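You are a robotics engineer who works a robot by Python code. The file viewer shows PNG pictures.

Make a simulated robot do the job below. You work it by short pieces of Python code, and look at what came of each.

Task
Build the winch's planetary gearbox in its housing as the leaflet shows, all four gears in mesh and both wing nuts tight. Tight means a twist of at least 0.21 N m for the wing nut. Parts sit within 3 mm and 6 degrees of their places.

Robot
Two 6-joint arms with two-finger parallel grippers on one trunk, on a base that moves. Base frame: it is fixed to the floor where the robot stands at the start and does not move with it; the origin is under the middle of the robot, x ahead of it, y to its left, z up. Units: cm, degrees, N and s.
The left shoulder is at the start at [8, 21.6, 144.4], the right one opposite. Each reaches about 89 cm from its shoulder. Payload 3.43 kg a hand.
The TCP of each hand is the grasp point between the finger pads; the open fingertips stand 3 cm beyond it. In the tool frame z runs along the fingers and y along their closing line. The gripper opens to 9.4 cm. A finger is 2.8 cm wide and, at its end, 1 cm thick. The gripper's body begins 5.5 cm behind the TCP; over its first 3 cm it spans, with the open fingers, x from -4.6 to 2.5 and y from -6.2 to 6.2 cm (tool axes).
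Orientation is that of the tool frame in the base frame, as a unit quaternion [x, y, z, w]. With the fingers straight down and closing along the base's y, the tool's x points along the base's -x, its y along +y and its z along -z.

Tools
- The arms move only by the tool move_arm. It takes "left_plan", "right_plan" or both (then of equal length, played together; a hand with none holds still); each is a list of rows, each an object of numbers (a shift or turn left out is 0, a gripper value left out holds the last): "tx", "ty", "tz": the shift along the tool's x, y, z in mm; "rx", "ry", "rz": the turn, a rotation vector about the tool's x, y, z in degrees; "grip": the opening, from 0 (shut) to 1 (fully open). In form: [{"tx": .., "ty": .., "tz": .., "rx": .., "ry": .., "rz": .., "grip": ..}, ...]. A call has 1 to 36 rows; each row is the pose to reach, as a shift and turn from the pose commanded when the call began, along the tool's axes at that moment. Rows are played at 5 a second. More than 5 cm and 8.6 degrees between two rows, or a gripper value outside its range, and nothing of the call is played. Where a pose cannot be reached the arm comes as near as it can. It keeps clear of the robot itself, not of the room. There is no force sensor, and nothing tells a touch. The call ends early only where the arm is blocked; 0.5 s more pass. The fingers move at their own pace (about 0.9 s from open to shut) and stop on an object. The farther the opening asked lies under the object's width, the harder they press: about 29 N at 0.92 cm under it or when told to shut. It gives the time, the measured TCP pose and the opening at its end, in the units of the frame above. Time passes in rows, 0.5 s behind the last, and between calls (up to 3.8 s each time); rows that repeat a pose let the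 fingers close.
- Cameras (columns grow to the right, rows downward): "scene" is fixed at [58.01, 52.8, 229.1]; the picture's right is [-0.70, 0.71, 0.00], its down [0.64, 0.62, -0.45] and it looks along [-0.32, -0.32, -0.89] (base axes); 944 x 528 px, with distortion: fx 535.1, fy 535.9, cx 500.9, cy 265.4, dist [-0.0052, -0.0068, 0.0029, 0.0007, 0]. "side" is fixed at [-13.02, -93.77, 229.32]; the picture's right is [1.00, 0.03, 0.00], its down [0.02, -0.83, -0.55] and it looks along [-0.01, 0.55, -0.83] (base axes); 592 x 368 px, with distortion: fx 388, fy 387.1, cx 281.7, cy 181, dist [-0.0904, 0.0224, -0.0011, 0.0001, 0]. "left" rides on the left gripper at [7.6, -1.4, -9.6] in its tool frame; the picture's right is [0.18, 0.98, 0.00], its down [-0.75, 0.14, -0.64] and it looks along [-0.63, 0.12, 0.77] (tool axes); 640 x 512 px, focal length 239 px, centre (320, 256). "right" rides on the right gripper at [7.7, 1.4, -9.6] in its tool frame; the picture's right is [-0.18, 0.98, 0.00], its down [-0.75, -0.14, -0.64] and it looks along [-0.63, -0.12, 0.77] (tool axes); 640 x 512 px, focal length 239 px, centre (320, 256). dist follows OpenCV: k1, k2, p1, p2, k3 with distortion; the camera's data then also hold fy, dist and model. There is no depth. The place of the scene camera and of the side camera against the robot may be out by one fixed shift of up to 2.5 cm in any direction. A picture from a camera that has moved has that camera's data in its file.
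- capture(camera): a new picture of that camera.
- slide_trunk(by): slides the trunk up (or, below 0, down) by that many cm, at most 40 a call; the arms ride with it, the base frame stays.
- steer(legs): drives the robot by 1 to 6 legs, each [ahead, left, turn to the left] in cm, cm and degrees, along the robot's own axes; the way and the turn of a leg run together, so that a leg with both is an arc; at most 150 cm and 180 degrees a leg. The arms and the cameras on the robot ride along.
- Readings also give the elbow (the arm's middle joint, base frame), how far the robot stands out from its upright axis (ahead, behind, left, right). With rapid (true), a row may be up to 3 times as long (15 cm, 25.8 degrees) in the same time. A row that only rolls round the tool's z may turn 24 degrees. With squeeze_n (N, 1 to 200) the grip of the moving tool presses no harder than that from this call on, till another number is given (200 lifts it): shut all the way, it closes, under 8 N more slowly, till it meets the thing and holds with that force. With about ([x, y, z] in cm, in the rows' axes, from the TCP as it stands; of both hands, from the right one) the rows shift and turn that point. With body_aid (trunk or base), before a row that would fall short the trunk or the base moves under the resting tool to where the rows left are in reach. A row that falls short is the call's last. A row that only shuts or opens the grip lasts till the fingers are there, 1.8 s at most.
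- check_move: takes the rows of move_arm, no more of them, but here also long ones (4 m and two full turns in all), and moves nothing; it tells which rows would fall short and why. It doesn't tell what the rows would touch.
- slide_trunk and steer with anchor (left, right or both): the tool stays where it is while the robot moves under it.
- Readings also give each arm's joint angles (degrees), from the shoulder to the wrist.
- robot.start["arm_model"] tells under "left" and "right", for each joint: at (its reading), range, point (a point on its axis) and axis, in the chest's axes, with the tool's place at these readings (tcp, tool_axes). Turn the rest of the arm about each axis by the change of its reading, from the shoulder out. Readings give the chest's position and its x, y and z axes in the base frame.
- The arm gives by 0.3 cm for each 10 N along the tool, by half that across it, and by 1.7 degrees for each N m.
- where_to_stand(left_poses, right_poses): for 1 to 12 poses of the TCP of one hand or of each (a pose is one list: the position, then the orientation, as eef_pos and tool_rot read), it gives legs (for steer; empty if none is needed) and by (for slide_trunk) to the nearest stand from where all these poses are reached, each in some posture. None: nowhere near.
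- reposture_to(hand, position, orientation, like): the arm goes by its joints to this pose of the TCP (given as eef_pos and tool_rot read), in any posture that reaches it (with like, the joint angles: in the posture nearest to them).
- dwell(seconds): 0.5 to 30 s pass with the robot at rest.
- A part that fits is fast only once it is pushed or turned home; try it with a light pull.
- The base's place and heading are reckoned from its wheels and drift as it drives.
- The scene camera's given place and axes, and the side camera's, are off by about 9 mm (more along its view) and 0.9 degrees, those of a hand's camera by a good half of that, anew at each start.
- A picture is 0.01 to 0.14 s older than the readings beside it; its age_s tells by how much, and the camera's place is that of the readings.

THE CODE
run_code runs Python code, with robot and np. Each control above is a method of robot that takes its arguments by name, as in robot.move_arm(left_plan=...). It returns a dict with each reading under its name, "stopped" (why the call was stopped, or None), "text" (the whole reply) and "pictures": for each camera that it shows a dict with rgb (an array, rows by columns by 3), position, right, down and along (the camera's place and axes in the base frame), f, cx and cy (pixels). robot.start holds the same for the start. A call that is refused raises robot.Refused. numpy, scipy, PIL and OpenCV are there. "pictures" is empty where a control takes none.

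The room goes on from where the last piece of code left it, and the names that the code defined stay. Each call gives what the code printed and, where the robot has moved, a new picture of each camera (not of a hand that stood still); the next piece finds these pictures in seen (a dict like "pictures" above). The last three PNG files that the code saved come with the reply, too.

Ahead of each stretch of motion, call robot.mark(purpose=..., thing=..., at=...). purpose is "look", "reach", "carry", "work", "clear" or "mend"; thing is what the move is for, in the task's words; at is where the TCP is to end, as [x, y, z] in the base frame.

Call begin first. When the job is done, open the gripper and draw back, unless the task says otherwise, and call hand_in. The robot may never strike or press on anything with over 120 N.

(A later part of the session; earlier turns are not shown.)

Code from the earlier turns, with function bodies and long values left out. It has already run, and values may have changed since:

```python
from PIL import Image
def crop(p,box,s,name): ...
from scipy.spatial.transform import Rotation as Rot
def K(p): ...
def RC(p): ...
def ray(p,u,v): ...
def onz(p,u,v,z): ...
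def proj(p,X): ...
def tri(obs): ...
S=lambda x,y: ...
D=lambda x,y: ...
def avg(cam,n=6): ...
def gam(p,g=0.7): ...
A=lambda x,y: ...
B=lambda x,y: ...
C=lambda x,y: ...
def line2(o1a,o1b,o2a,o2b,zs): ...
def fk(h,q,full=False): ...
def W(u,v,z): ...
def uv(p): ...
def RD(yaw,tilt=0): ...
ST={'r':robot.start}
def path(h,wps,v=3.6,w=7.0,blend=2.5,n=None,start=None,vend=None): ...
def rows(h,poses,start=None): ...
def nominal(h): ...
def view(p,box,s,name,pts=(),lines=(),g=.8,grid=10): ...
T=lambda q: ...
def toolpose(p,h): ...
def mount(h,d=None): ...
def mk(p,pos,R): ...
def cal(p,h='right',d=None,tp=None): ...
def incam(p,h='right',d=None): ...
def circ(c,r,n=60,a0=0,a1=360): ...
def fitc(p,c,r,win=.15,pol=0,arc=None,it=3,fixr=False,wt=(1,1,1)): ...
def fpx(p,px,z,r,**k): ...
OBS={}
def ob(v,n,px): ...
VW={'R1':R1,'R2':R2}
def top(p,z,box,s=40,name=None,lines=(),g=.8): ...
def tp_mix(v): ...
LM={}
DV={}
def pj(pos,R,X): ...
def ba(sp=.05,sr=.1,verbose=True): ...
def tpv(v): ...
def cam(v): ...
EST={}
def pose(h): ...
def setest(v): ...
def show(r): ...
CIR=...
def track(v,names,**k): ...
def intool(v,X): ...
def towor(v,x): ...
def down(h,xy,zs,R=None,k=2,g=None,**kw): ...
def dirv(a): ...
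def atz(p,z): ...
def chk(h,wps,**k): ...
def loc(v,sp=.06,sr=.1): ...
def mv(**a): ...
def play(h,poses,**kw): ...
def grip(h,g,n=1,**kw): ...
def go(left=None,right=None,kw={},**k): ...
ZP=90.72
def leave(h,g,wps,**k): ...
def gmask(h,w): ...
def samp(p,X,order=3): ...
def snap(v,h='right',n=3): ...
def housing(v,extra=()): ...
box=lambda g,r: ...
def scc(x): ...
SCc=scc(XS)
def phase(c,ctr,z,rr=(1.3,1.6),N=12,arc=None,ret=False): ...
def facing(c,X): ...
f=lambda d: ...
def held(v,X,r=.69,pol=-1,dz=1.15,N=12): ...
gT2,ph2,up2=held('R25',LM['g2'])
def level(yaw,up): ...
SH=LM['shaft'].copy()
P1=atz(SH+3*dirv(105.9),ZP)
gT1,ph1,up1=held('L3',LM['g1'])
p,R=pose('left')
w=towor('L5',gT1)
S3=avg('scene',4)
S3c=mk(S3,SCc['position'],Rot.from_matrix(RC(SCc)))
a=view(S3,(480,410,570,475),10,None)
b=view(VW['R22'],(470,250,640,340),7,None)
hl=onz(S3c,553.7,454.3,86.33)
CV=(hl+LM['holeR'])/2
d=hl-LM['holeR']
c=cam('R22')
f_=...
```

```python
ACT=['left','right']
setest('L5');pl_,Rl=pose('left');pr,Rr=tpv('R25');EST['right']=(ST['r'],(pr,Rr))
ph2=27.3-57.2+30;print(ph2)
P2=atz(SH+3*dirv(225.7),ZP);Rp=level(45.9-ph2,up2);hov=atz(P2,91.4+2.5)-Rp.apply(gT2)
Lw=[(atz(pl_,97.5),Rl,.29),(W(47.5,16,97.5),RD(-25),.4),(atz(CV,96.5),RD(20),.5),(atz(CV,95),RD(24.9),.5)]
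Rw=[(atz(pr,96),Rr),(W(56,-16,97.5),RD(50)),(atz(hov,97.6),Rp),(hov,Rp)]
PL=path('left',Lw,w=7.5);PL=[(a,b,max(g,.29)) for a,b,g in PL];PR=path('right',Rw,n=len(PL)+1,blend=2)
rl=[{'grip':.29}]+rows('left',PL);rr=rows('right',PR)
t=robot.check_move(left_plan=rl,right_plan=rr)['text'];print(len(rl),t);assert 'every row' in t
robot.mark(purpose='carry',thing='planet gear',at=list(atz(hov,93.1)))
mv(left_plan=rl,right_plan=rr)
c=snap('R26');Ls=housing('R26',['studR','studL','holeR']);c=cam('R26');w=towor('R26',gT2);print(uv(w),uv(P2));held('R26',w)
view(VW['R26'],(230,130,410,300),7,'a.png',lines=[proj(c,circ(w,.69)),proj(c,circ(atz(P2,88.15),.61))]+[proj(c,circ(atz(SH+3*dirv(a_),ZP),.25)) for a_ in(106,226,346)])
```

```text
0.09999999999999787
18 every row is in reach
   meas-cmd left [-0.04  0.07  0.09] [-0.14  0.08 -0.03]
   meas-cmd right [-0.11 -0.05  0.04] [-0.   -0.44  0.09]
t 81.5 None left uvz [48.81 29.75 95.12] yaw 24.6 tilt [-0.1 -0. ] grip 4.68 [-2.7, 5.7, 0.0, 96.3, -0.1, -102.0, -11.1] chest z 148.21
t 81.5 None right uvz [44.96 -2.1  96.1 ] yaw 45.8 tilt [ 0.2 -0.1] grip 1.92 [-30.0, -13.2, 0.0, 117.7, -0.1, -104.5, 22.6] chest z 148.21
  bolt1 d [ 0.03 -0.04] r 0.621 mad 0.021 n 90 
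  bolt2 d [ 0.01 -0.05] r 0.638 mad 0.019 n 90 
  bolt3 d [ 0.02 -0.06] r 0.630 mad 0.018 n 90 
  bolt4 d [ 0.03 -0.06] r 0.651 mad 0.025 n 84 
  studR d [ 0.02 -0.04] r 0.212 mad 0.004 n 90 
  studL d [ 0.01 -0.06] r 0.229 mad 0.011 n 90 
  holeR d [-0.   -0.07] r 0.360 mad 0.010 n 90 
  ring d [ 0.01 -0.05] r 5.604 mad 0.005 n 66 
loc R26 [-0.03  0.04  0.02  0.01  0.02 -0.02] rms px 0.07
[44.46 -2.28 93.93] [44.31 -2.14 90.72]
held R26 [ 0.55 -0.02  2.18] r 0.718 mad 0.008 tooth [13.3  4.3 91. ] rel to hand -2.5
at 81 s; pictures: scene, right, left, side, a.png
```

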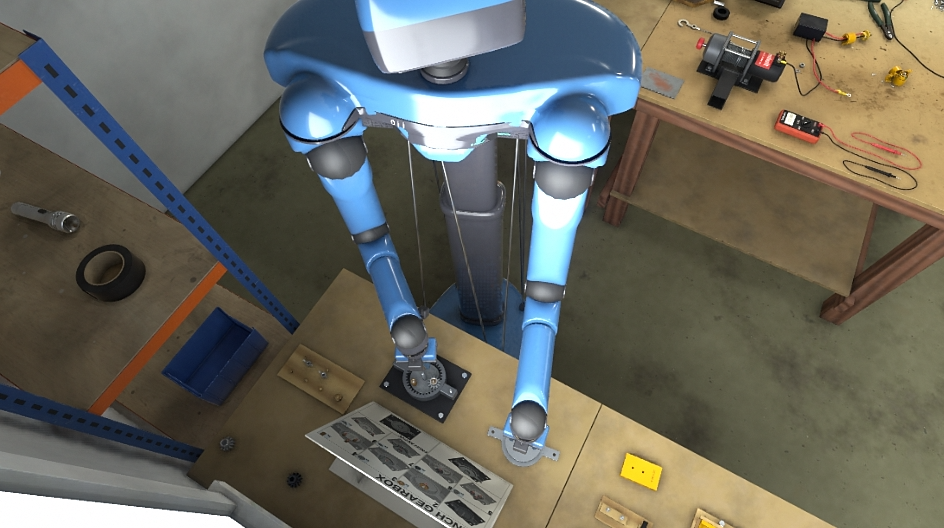

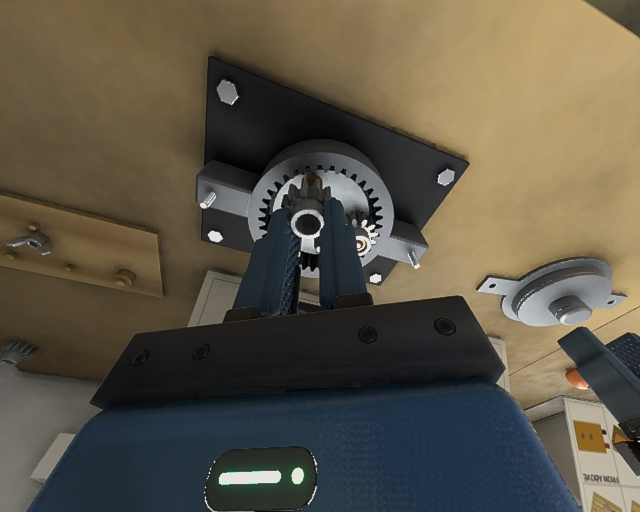

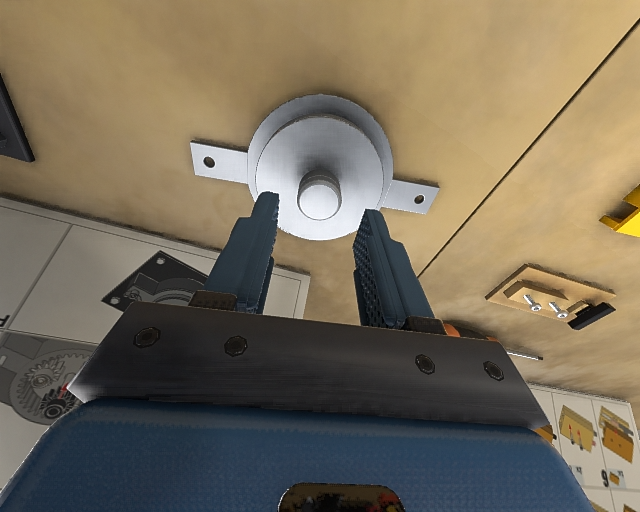

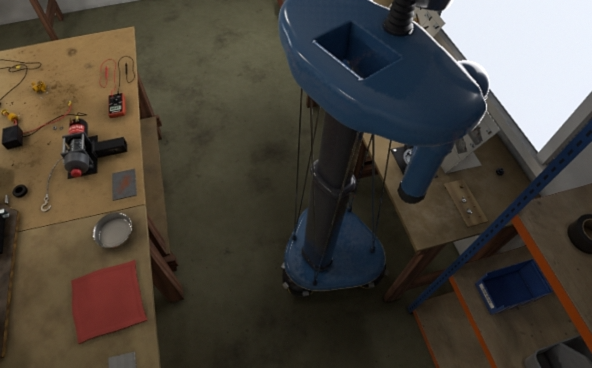

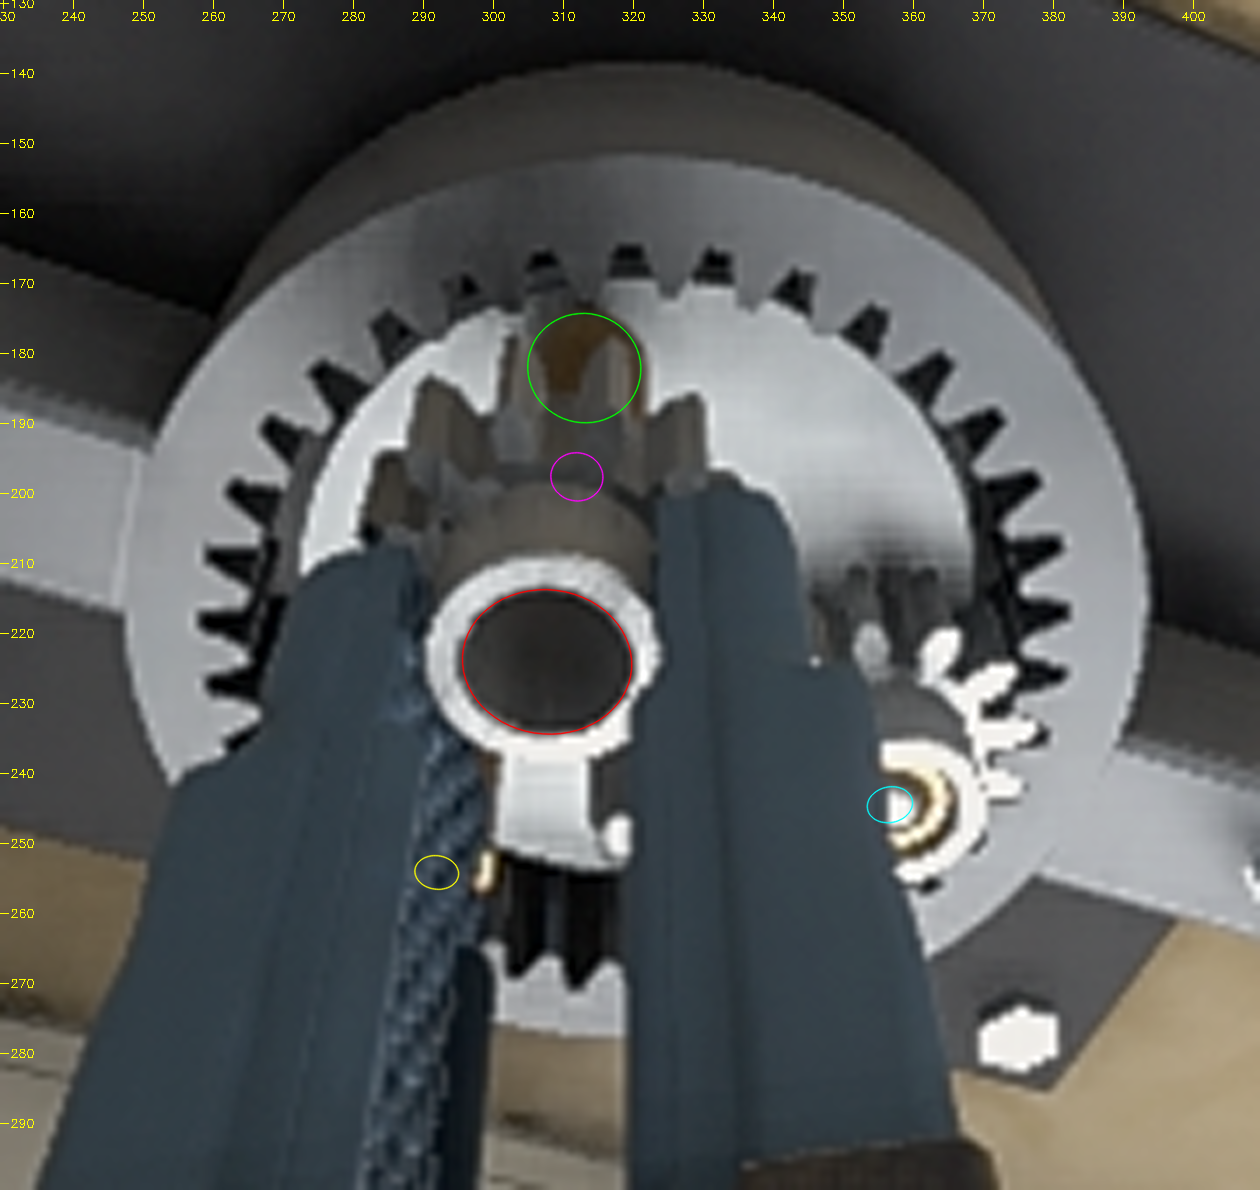

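```python
def gear(c,ph,z):
    pr=[(1.19,.15),(1.3,.17),(1.41,.18),(1.5,.165),(1.6,.125),(1.72,.055)];P=[]
    for k in range(12):
        a=ph+30*k
        P+=[atz(c,z)+r*dirv(a)-h*dirv(a+90) for r,h in pr]+[atz(c,z)+r*dirv(a)+h*dirv(a+90) for r,h in pr[::-1]]
    return np.array(P+P[:1])
c=cam('R26');c25=cam('R25');w25=towor('R25',gT2);c24=cam('R24')
a=view(VW['R26'],(275,168,340,218),13,None,g=.55,lines=[proj(c,gear(w,15.9,w[2]-1.15)),proj(c,gear(w,15.9,w[2]-2.5))])
b=view(VW['R25'],(275,168,340,218),13,None,g=.5,lines=[proj(c25,gear(w25,27.3,w25[2]-1.15)),proj(c25,gear(w25,27.3,w25[2]-2.5))])
d=view(VW['R24'],(275,155,340,205),13,None,g=.7,lines=[proj(c24,gear(LM['g2'],27.3,87.22)),proj(c24,gear(LM['g2'],27.3,85.87))])
e=view(VW['R26'],(330,205,395,255),13,None,g=1.2,lines=[proj(c,gear(P1,15.9,89.5)),proj(c,circ(atz(P1,90.66),.97))])
Image.fromarray(np.vstack([np.hstack([a,b]),np.hstack([d,e])])).save('a.png')
```

```text
at 81 s; pictures: a.png
```

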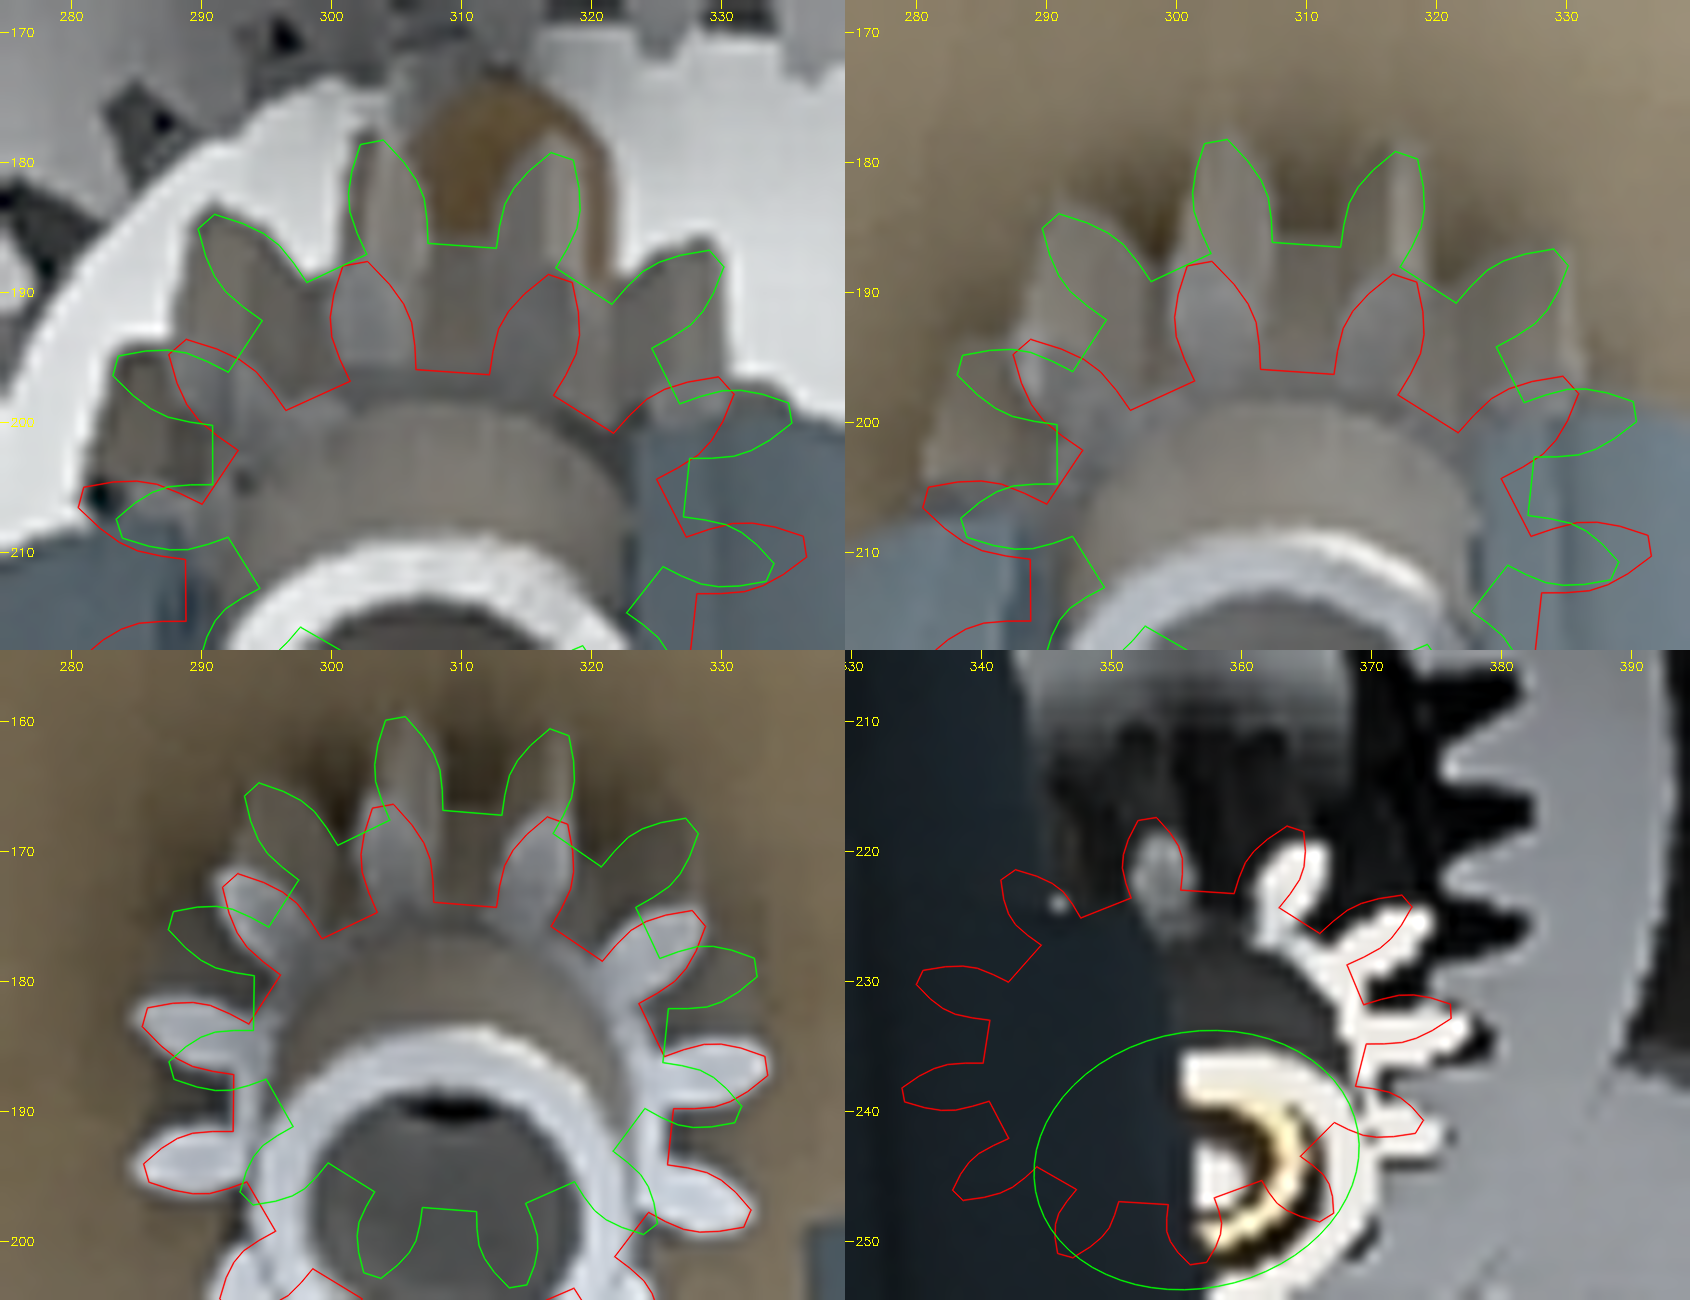

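```python
ACT=['right'];setest('R26')
P2=atz(SH+3*dirv(225.6),ZP);p,R=pose('right');d=P2-w
down('right',p+d,p[2]-np.array([.15,.4,.7,1.0,1.25,1.5,1.7,1.9,2.2,2.55,2.85,3.0]))
c=snap('R27');housing('R27',['studR']);c=cam('R27');w=towor('R27',gT2);print(uv(w))
view(VW['R27'],(230,150,410,310),7,'a.png',lines=[proj(c,circ(w,.69))])
```

```text
meas-cmd right [ 0.01  0.14 -0.05] [-0.06 -0.59  0.19]
t 84.1 None right uvz [44.91 -1.75 93.01] yaw 45.9 tilt [ 0.3 -0.1] grip 1.92 [-30.7, -13.6, 0.0, 112.5, -0.3, -99.0, 23.2] chest z 148.38
  bolt1 d [0.06 0.03] r 0.620 mad 0.019 n 90 
  bolt2 d [0.09 0.04] r 0.629 mad 0.020 n 90 
  bolt3 d [0.04 0.06] r 0.630 mad 0.017 n 90 
  bolt4 d [0.08 0.03] r 0.688 mad 0.013 n 29 REJ
  studR d [0.09 0.03] r 0.203 mad 0.006 n 86 
  ring d [0.06 0.05] r 5.620 mad 0.007 n 60 
loc R27 [-0.03 -0.05 -0.03  0.01  0.01 -0.06] rms px 0.05
[44.33 -2.1  90.9 ]
at 84 s; pictures: scene, right, side, a.png
```

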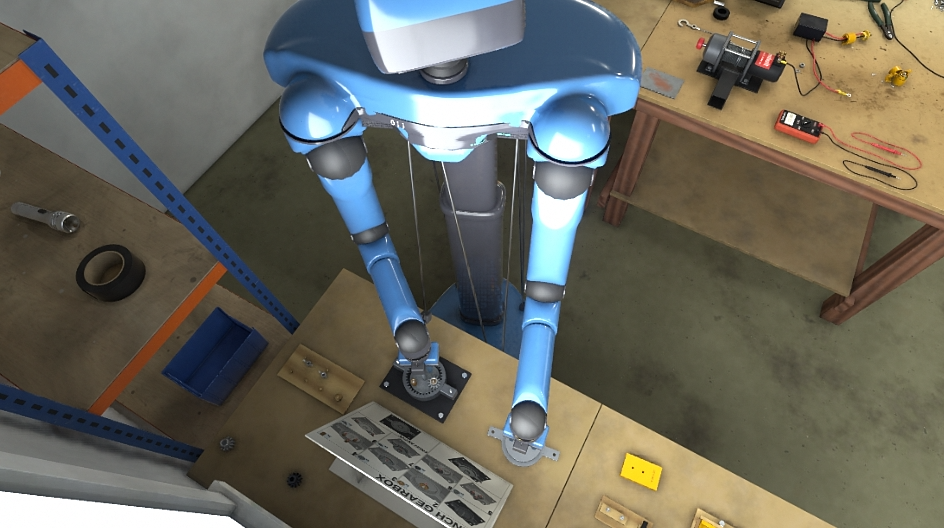

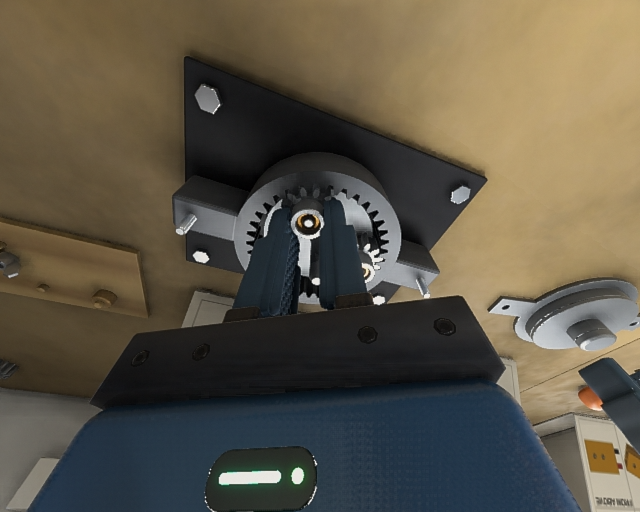

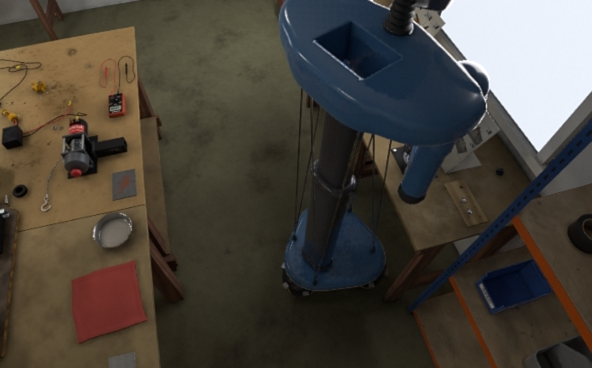

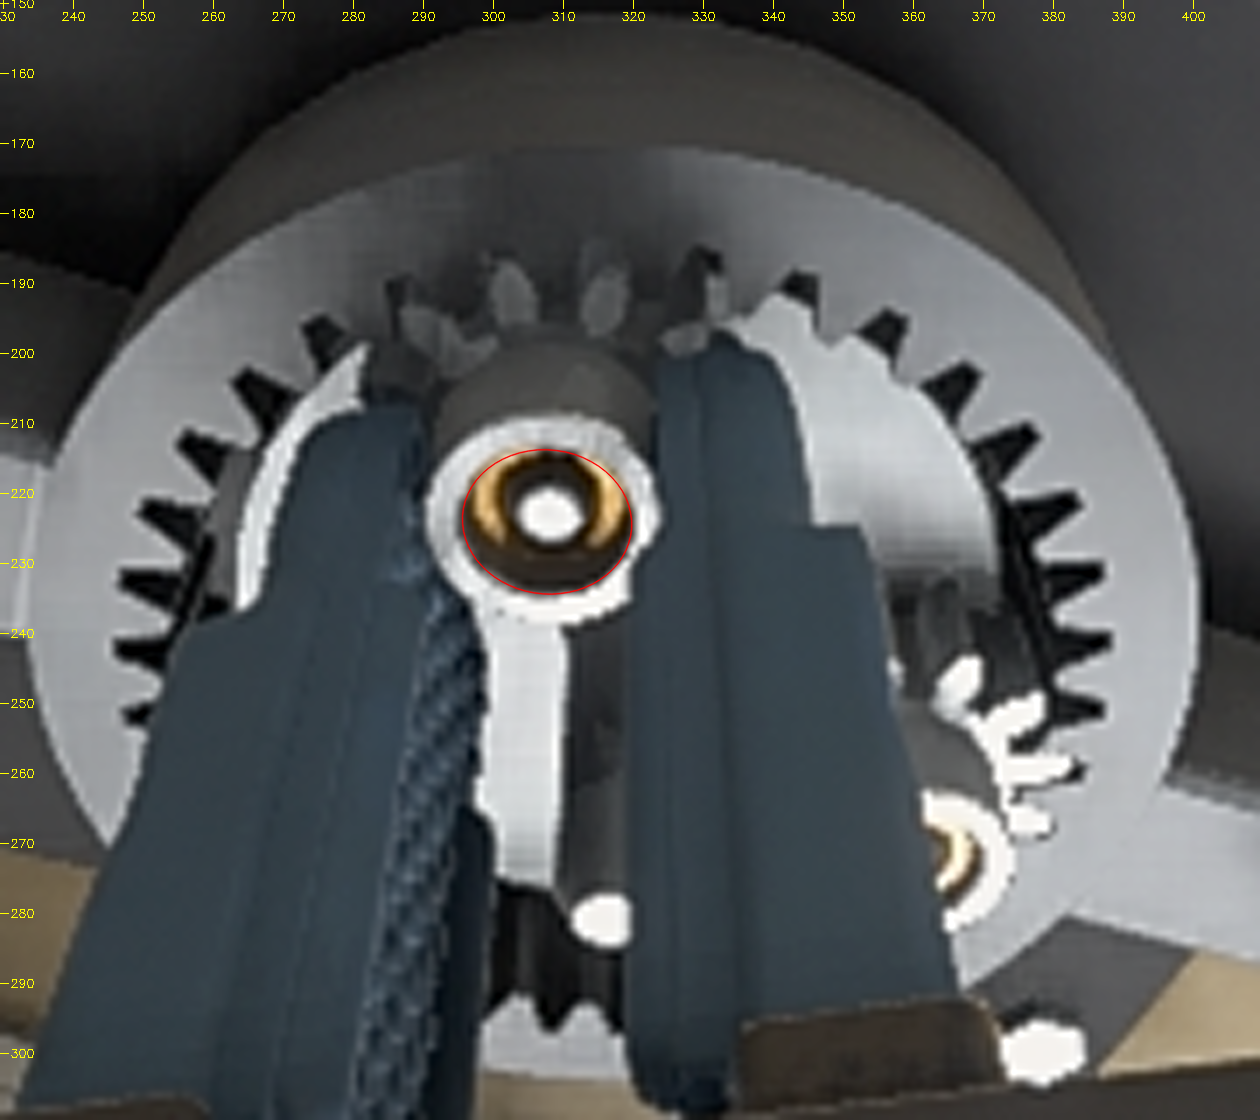

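```python
p,R=pose('right');Rg=RD(8,9);gg=atz(LM['g3'],87.62)-Rg.apply([.4,0,3])
print(robot.check_move(right_plan=rows('right',[(gg,Rg,None)]))['text'])
robot.mark(purpose='reach',thing='planet gear',at=list(gg))
leave('right',.29,[(atz(p,97.6),R),(W(56,-17,97.5),RD(32,3)),(atz(gg,96.3),Rg),(atz(gg,93.4),Rg,.36)],v=4.2)
c=snap('R28');Ls=track('R28',['g3'],win=.3)+track('R28',['sun'],win=.2);c=loc('R28')
a=facing(c,LM['g3']);ph=phase(c,LM['g3'],87.22,arc=(a-105,a+105));print(ph)
view(VW['R28'],(270,140,350,230),11,'a.png',g=.6,lines=[proj(c,gear(LM['g3'],ph[0],87.22))])
```

```text
every row is in reach
   meas-cmd right [-0.24  0.06  0.07] [ 0.11 -0.15 -0.12]
t 88.9 None right uvz [ 84.79 -36.2   92.98] yaw 7.7 tilt [8.5 1.4] grip 3.43 [35.6, 34.3, 0.0, 49.3, 1.0, -74.9, -5.2] chest z 148.38
  g3 d [-0.14  0.01] r 0.696 mad 0.010 n 70 
  sun d [0. 0.] r 0.520 mad nan n 0 REJ
loc R28 [ 0.09  0.03  0.06  0.01 -0.02 -0.  ] rms px 0.07
(np.float64(8.281419949917458), np.float64(9.09321286764792), 205)
at 89 s; pictures: scene, right, side, a.png
```

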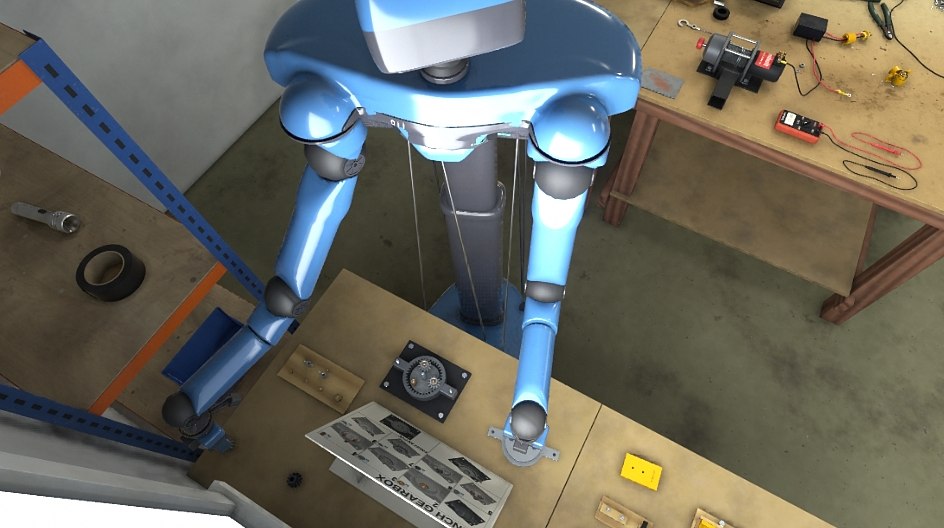

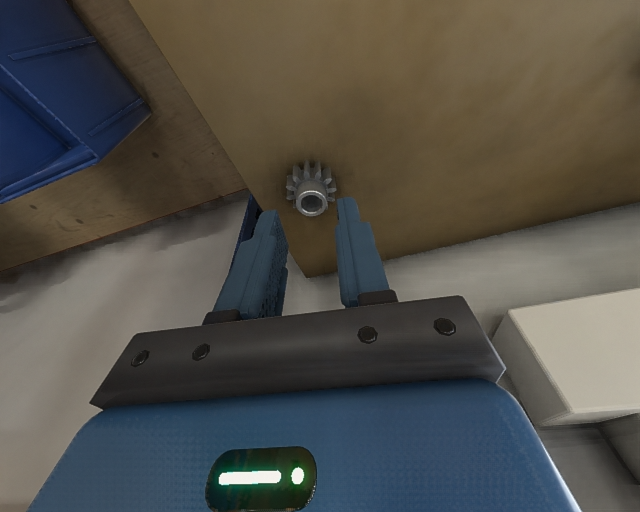

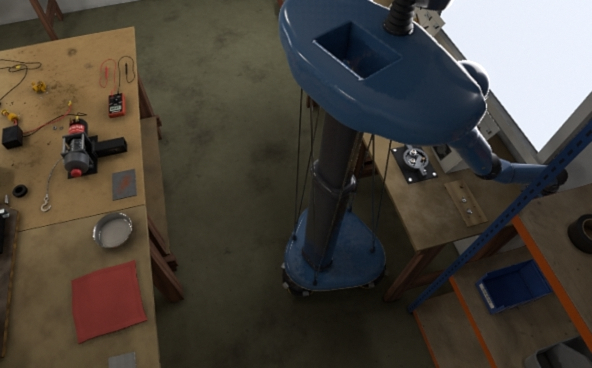

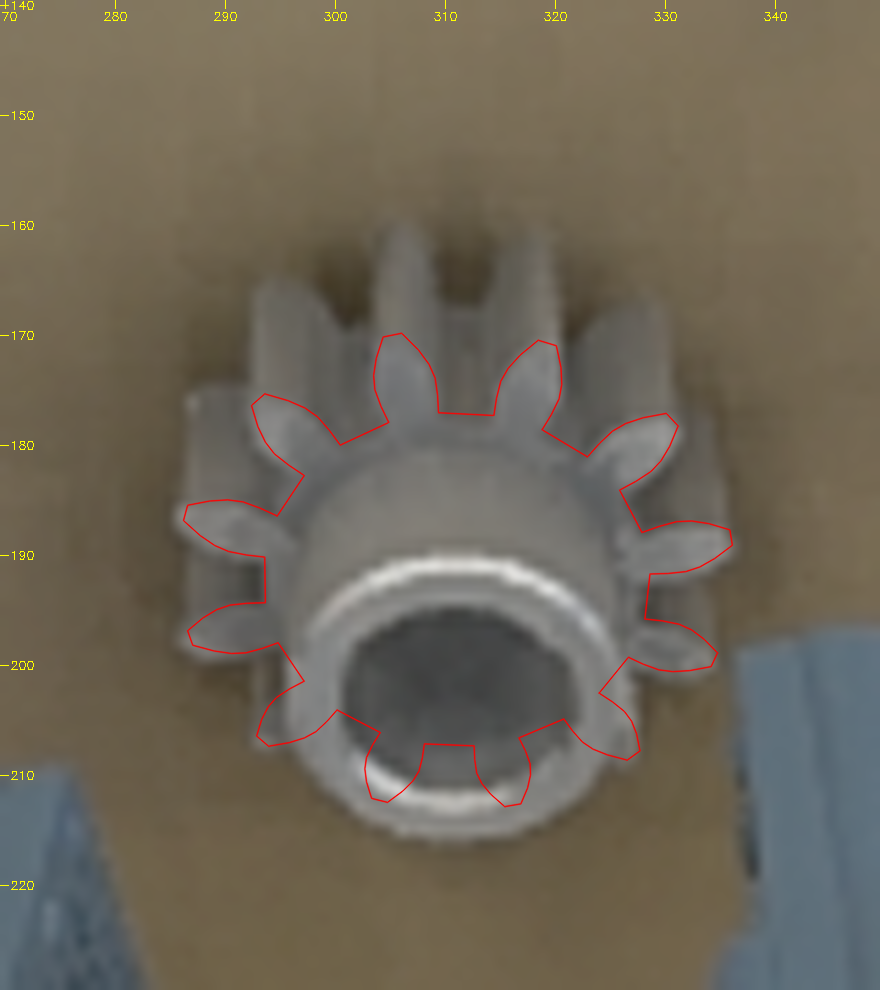

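```python
ba(verbose=False);setest('R28');print(uv(LM['g3']),DV['R28'])
Rg=RD(8.3,9);gg=atz(LM['g3'],87.64)-Rg.apply([.4,0,3])
go(right=[(gg,Rg,.3)],v=1.5)
grip('right',0)
c=snap('R29');gT3,ph3,up3=held('R29',LM['g3']);w=towor('R29',gT3)
a=view(VW['R29'],(270,160,350,250),9,None,g=.55,lines=[proj(c,gear(w,8.3,w[2]-1.15)),proj(c,gear(w,8.3,w[2]-2.5)),proj(c,circ(w,.69))])
Image.fromarray(a).save('a.png')
S4=avg('scene',4);S4c=mk(S4,SCc['position'],Rot.from_matrix(RC(SCc)))
top(S4c,90.6,box(SH,6.5),60,'b.png',lines=[circ(atz(SH+3*dirv(a_),90.6),.6) for a_ in(105.9,225.9,345.9)])
```

```text
mount {'right': array([ 0.03,  0.55,  0.11, -0.22,  0.23, -0.04]), 'left': array([-0.18,  0.27,  0.64,  0.19, -0.32,  0.12])}
[ 84.99 -36.06  88.39] [ 0.03  0.02  0.02  0.01 -0.01 -0.  ]
   meas-cmd right [-0.08  0.21  0.01] [-0.27 -0.1   0.01]
t 90.8 None right uvz [ 85.   -35.91  90.51] yaw 8.4 tilt [8.8 1. ] grip 2.83 [35.2, 36.4, 0.0, 40.9, 0.6, -68.4, -5.4] chest z 148.32
   meas-cmd right [-0.18  0.17  0.13] [-0.27 -0.1   0.01]
t 91.3 None right uvz [ 84.9  -35.95  90.63] yaw 8.4 tilt [8.8 1. ] grip 1.92 [35.2, 36.5, 0.0, 41.0, 0.6, -68.6, -5.4] chest z 148.32
held R29 [0.29 0.   2.29] r 0.673 mad 0.008 tooth [ 8.5  4.  83. ] rel to hand 0.2
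at 91 s; pictures: scene, right, side, a.png, b.png
```

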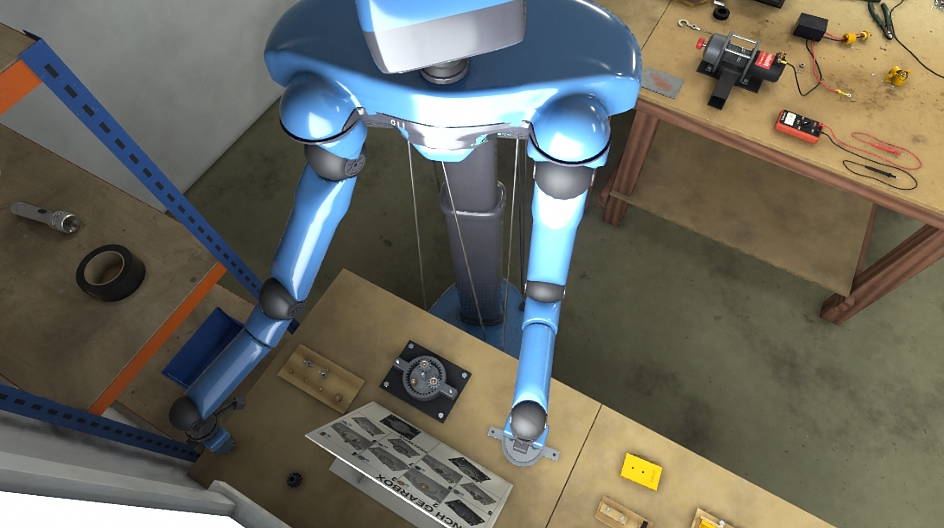

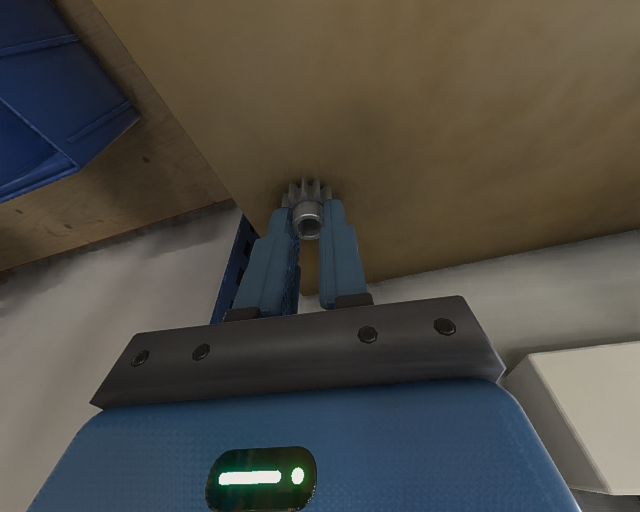

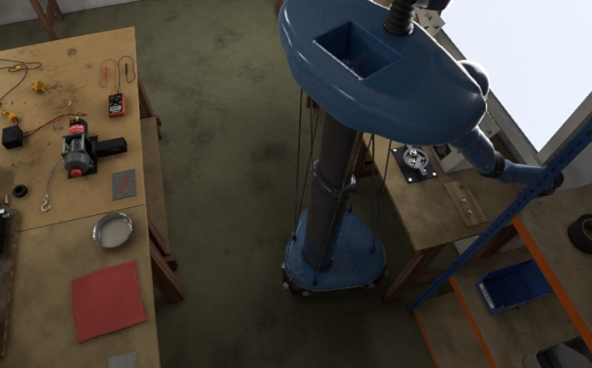

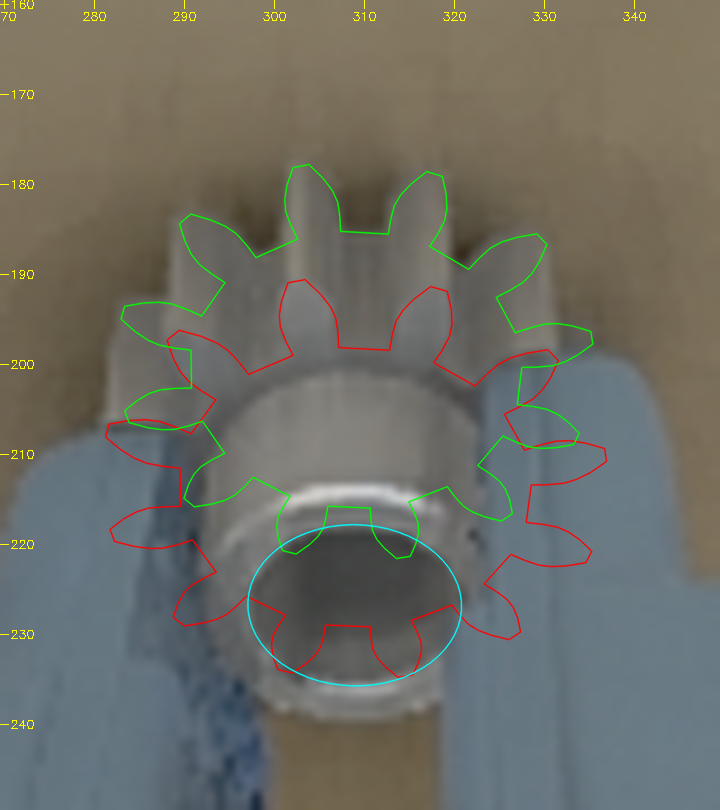

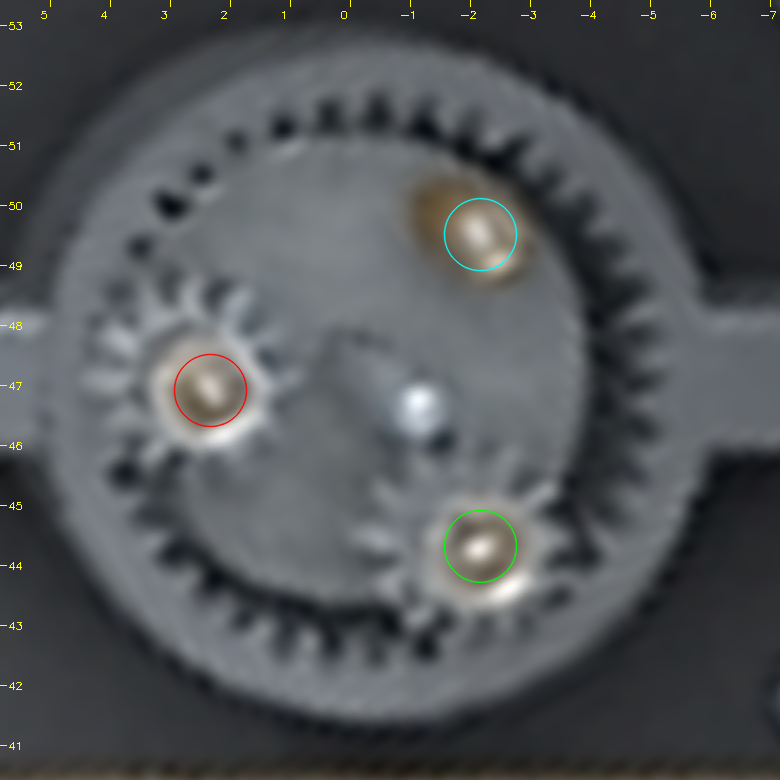

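```python
t_,R_=tpv('R29');SH=LM['shaft'].copy();P3=atz(SH+3*dirv(345.9),ZP)
Rp=Rot.from_euler('z',-22.4,degrees=True)*R_;hov=atz(P3,91.4+2.5)-Rp.apply(gT3)
robot.mark(purpose='carry',thing='planet gear',at=list(atz(hov,93.1)))
go(right=[(t_+[0,0,4.5],R_),(W(56.5,-17,97.4),Rot.from_euler('z',-18,degrees=True)*R_),(atz(hov,97.8),Rp),(hov,Rp)],v=4,blend=2)
c=snap('R30');Ls=housing('R30',['studR','studL','shaft']);c=cam('R30');w=towor('R30',gT3);print(uv(w),uv(P3));held('R30',w)
dR=tpv('R30')[1]*R_.inv();print(np.degrees(dR.as_rotvec()));ph=8.3+np.degrees(dR.as_rotvec())[2]
view(VW['R30'],(220,90,410,270),7,'a.png',lines=[proj(c,circ(w,.69)),proj(c,circ(atz(P3,88.15),.61)),proj(c,gear(w,ph,w[2]-2.5))]+[proj(c,gear(SH+3*dirv(a_),15.9,89.5)) for a_ in(105.9,225.9)])
```

```text
meas-cmd right [-0.11  0.13 -0.04] [ 0.07 -0.22  0.1 ]
t 95.2 None right uvz [49.45 -2.27 96.15] yaw -13.9 tilt [ 8.6 -2.1] grip 1.92 [-28.7, -9.9, 0.0, 114.5, -9.1, -103.1, 78.9] chest z 148.32
  bolt1 d [0.07 0.08] r 0.639 mad 0.020 n 90 
  bolt2 d [0. 0.] r 0.640 mad nan n 0 REJ
  bolt3 d [0. 0.] r 0.640 mad nan n 0 REJ
  bolt4 d [-0.02 -0.03] r 0.622 mad 0.019 n 90 
  studR d [0.01 0.01] r 0.145 mad 0.011 n 87 
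  studL d [ 0.02 -0.04] r 0.209 mad 0.005 n 88 
  shaft d [0.   0.06] r 0.316 mad 0.010 n 86 
  ring d [0.02 0.03] r 5.563 mad 0.007 n 85 
loc R30 [-0.04 -0.01  0.09  0.05  0.07  0.02] rms px 0.28
[49.48 -2.3  93.95] [49.52 -2.16 90.72]
held R30 [ 0.23 -0.01  2.29] r 0.724 mad 0.008 tooth [15.4  3.8 79. ] rel to hand -0.8
[  0.32  -0.01 -22.2 ]
at 95 s; pictures: scene, right, side, a.png
```

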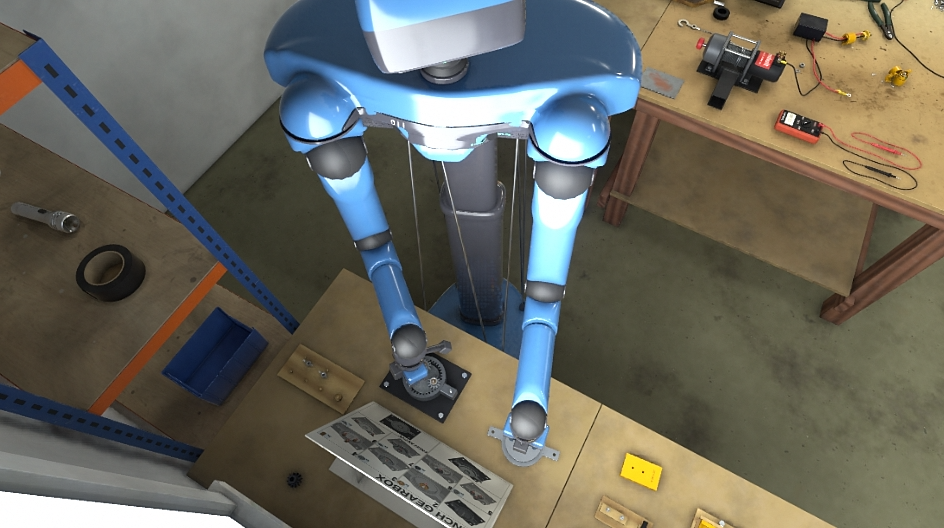

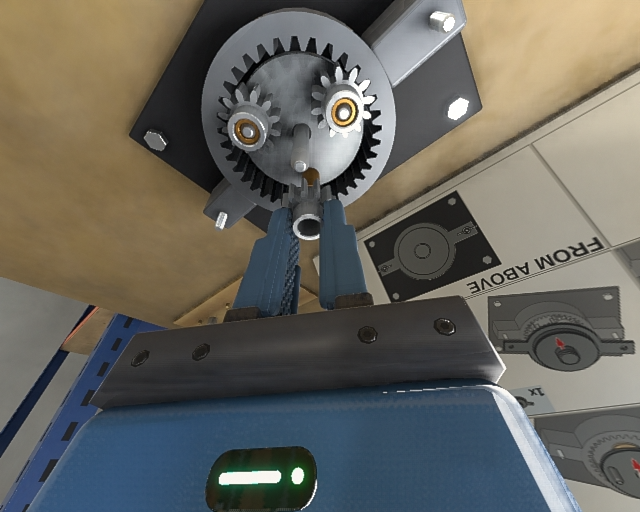

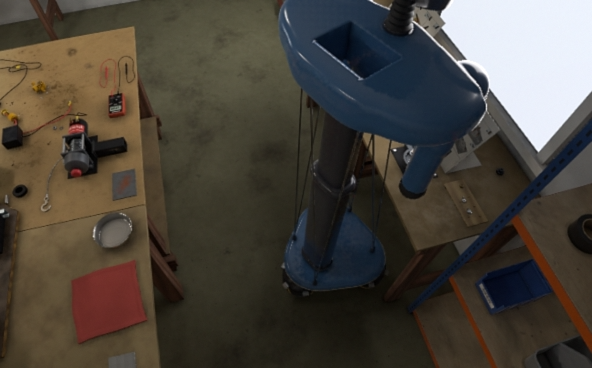

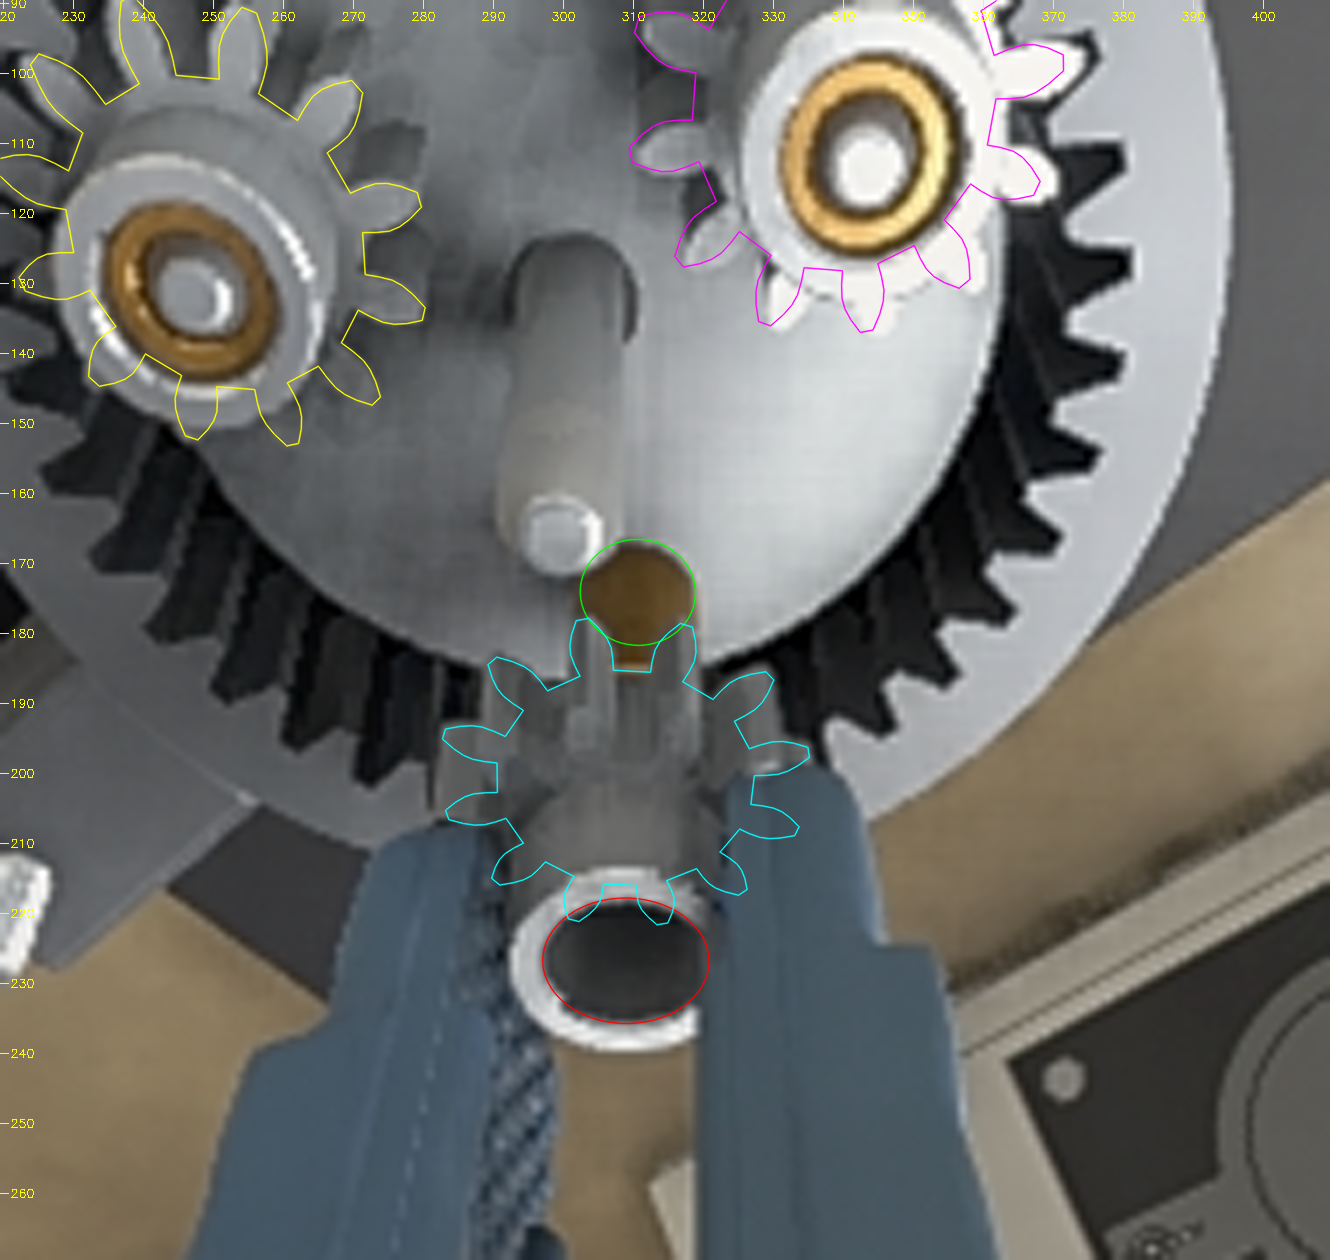

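```python
OBS['studR'].pop('R30');loc('R30');gT3[0]=.26;w=towor('R30',gT3)
p,R=pose('right');d=P3-w;print(uv(d))
down('right',p+d,p[2]-np.array([.15,.4,.7,1.0,1.25,1.5,1.7,1.9,2.2,2.55,2.85,3.05]))
c=snap('R31');housing('R31',['studL','shaft']);c=cam('R31');w=towor('R31',gT3);print(uv(w))
view(VW['R31'],(190,70,410,270),6,'a.png',lines=[proj(c,circ(w,.69))])
```

```text
loc R30 [-0.05 -0.01  0.12  0.02  0.03  0.01] rms px 0.12
[ 0.03  0.15 -3.26]
   meas-cmd right [-0.1   0.11  0.07] [-0.04 -0.2   0.1 ]
t 97.9 None right uvz [49.47 -2.15 93.21] yaw -13.9 tilt [ 8.6 -2.2] grip 1.92 [-28.9, -10.2, 0.0, 109.2, -8.9, -97.6, 79.9] chest z 148.32
  bolt1 d [ 0.02 -0.06] r 0.640 mad 0.018 n 90 
  bolt2 d [0. 0.] r 0.640 mad nan n 0 REJ
  bolt3 d [0. 0.] r 0.640 mad nan n 0 REJ
  bolt4 d [0.09 0.04] r 0.625 mad 0.019 n 90 
  studL d [0.08 0.05] r 0.208 mad 0.005 n 90 
  shaft d [0.05 0.  ] r 0.330 mad 0.005 n 61 
  ring d [ 0.07 -0.02] r 5.647 mad 0.005 n 79 REJ
loc R31 [-0.03 -0.03 -0.07 -0.   -0.01  0.04] rms px 0.23
[49.48 -2.15 90.84]
at 98 s; pictures: scene, right, side, a.png
```

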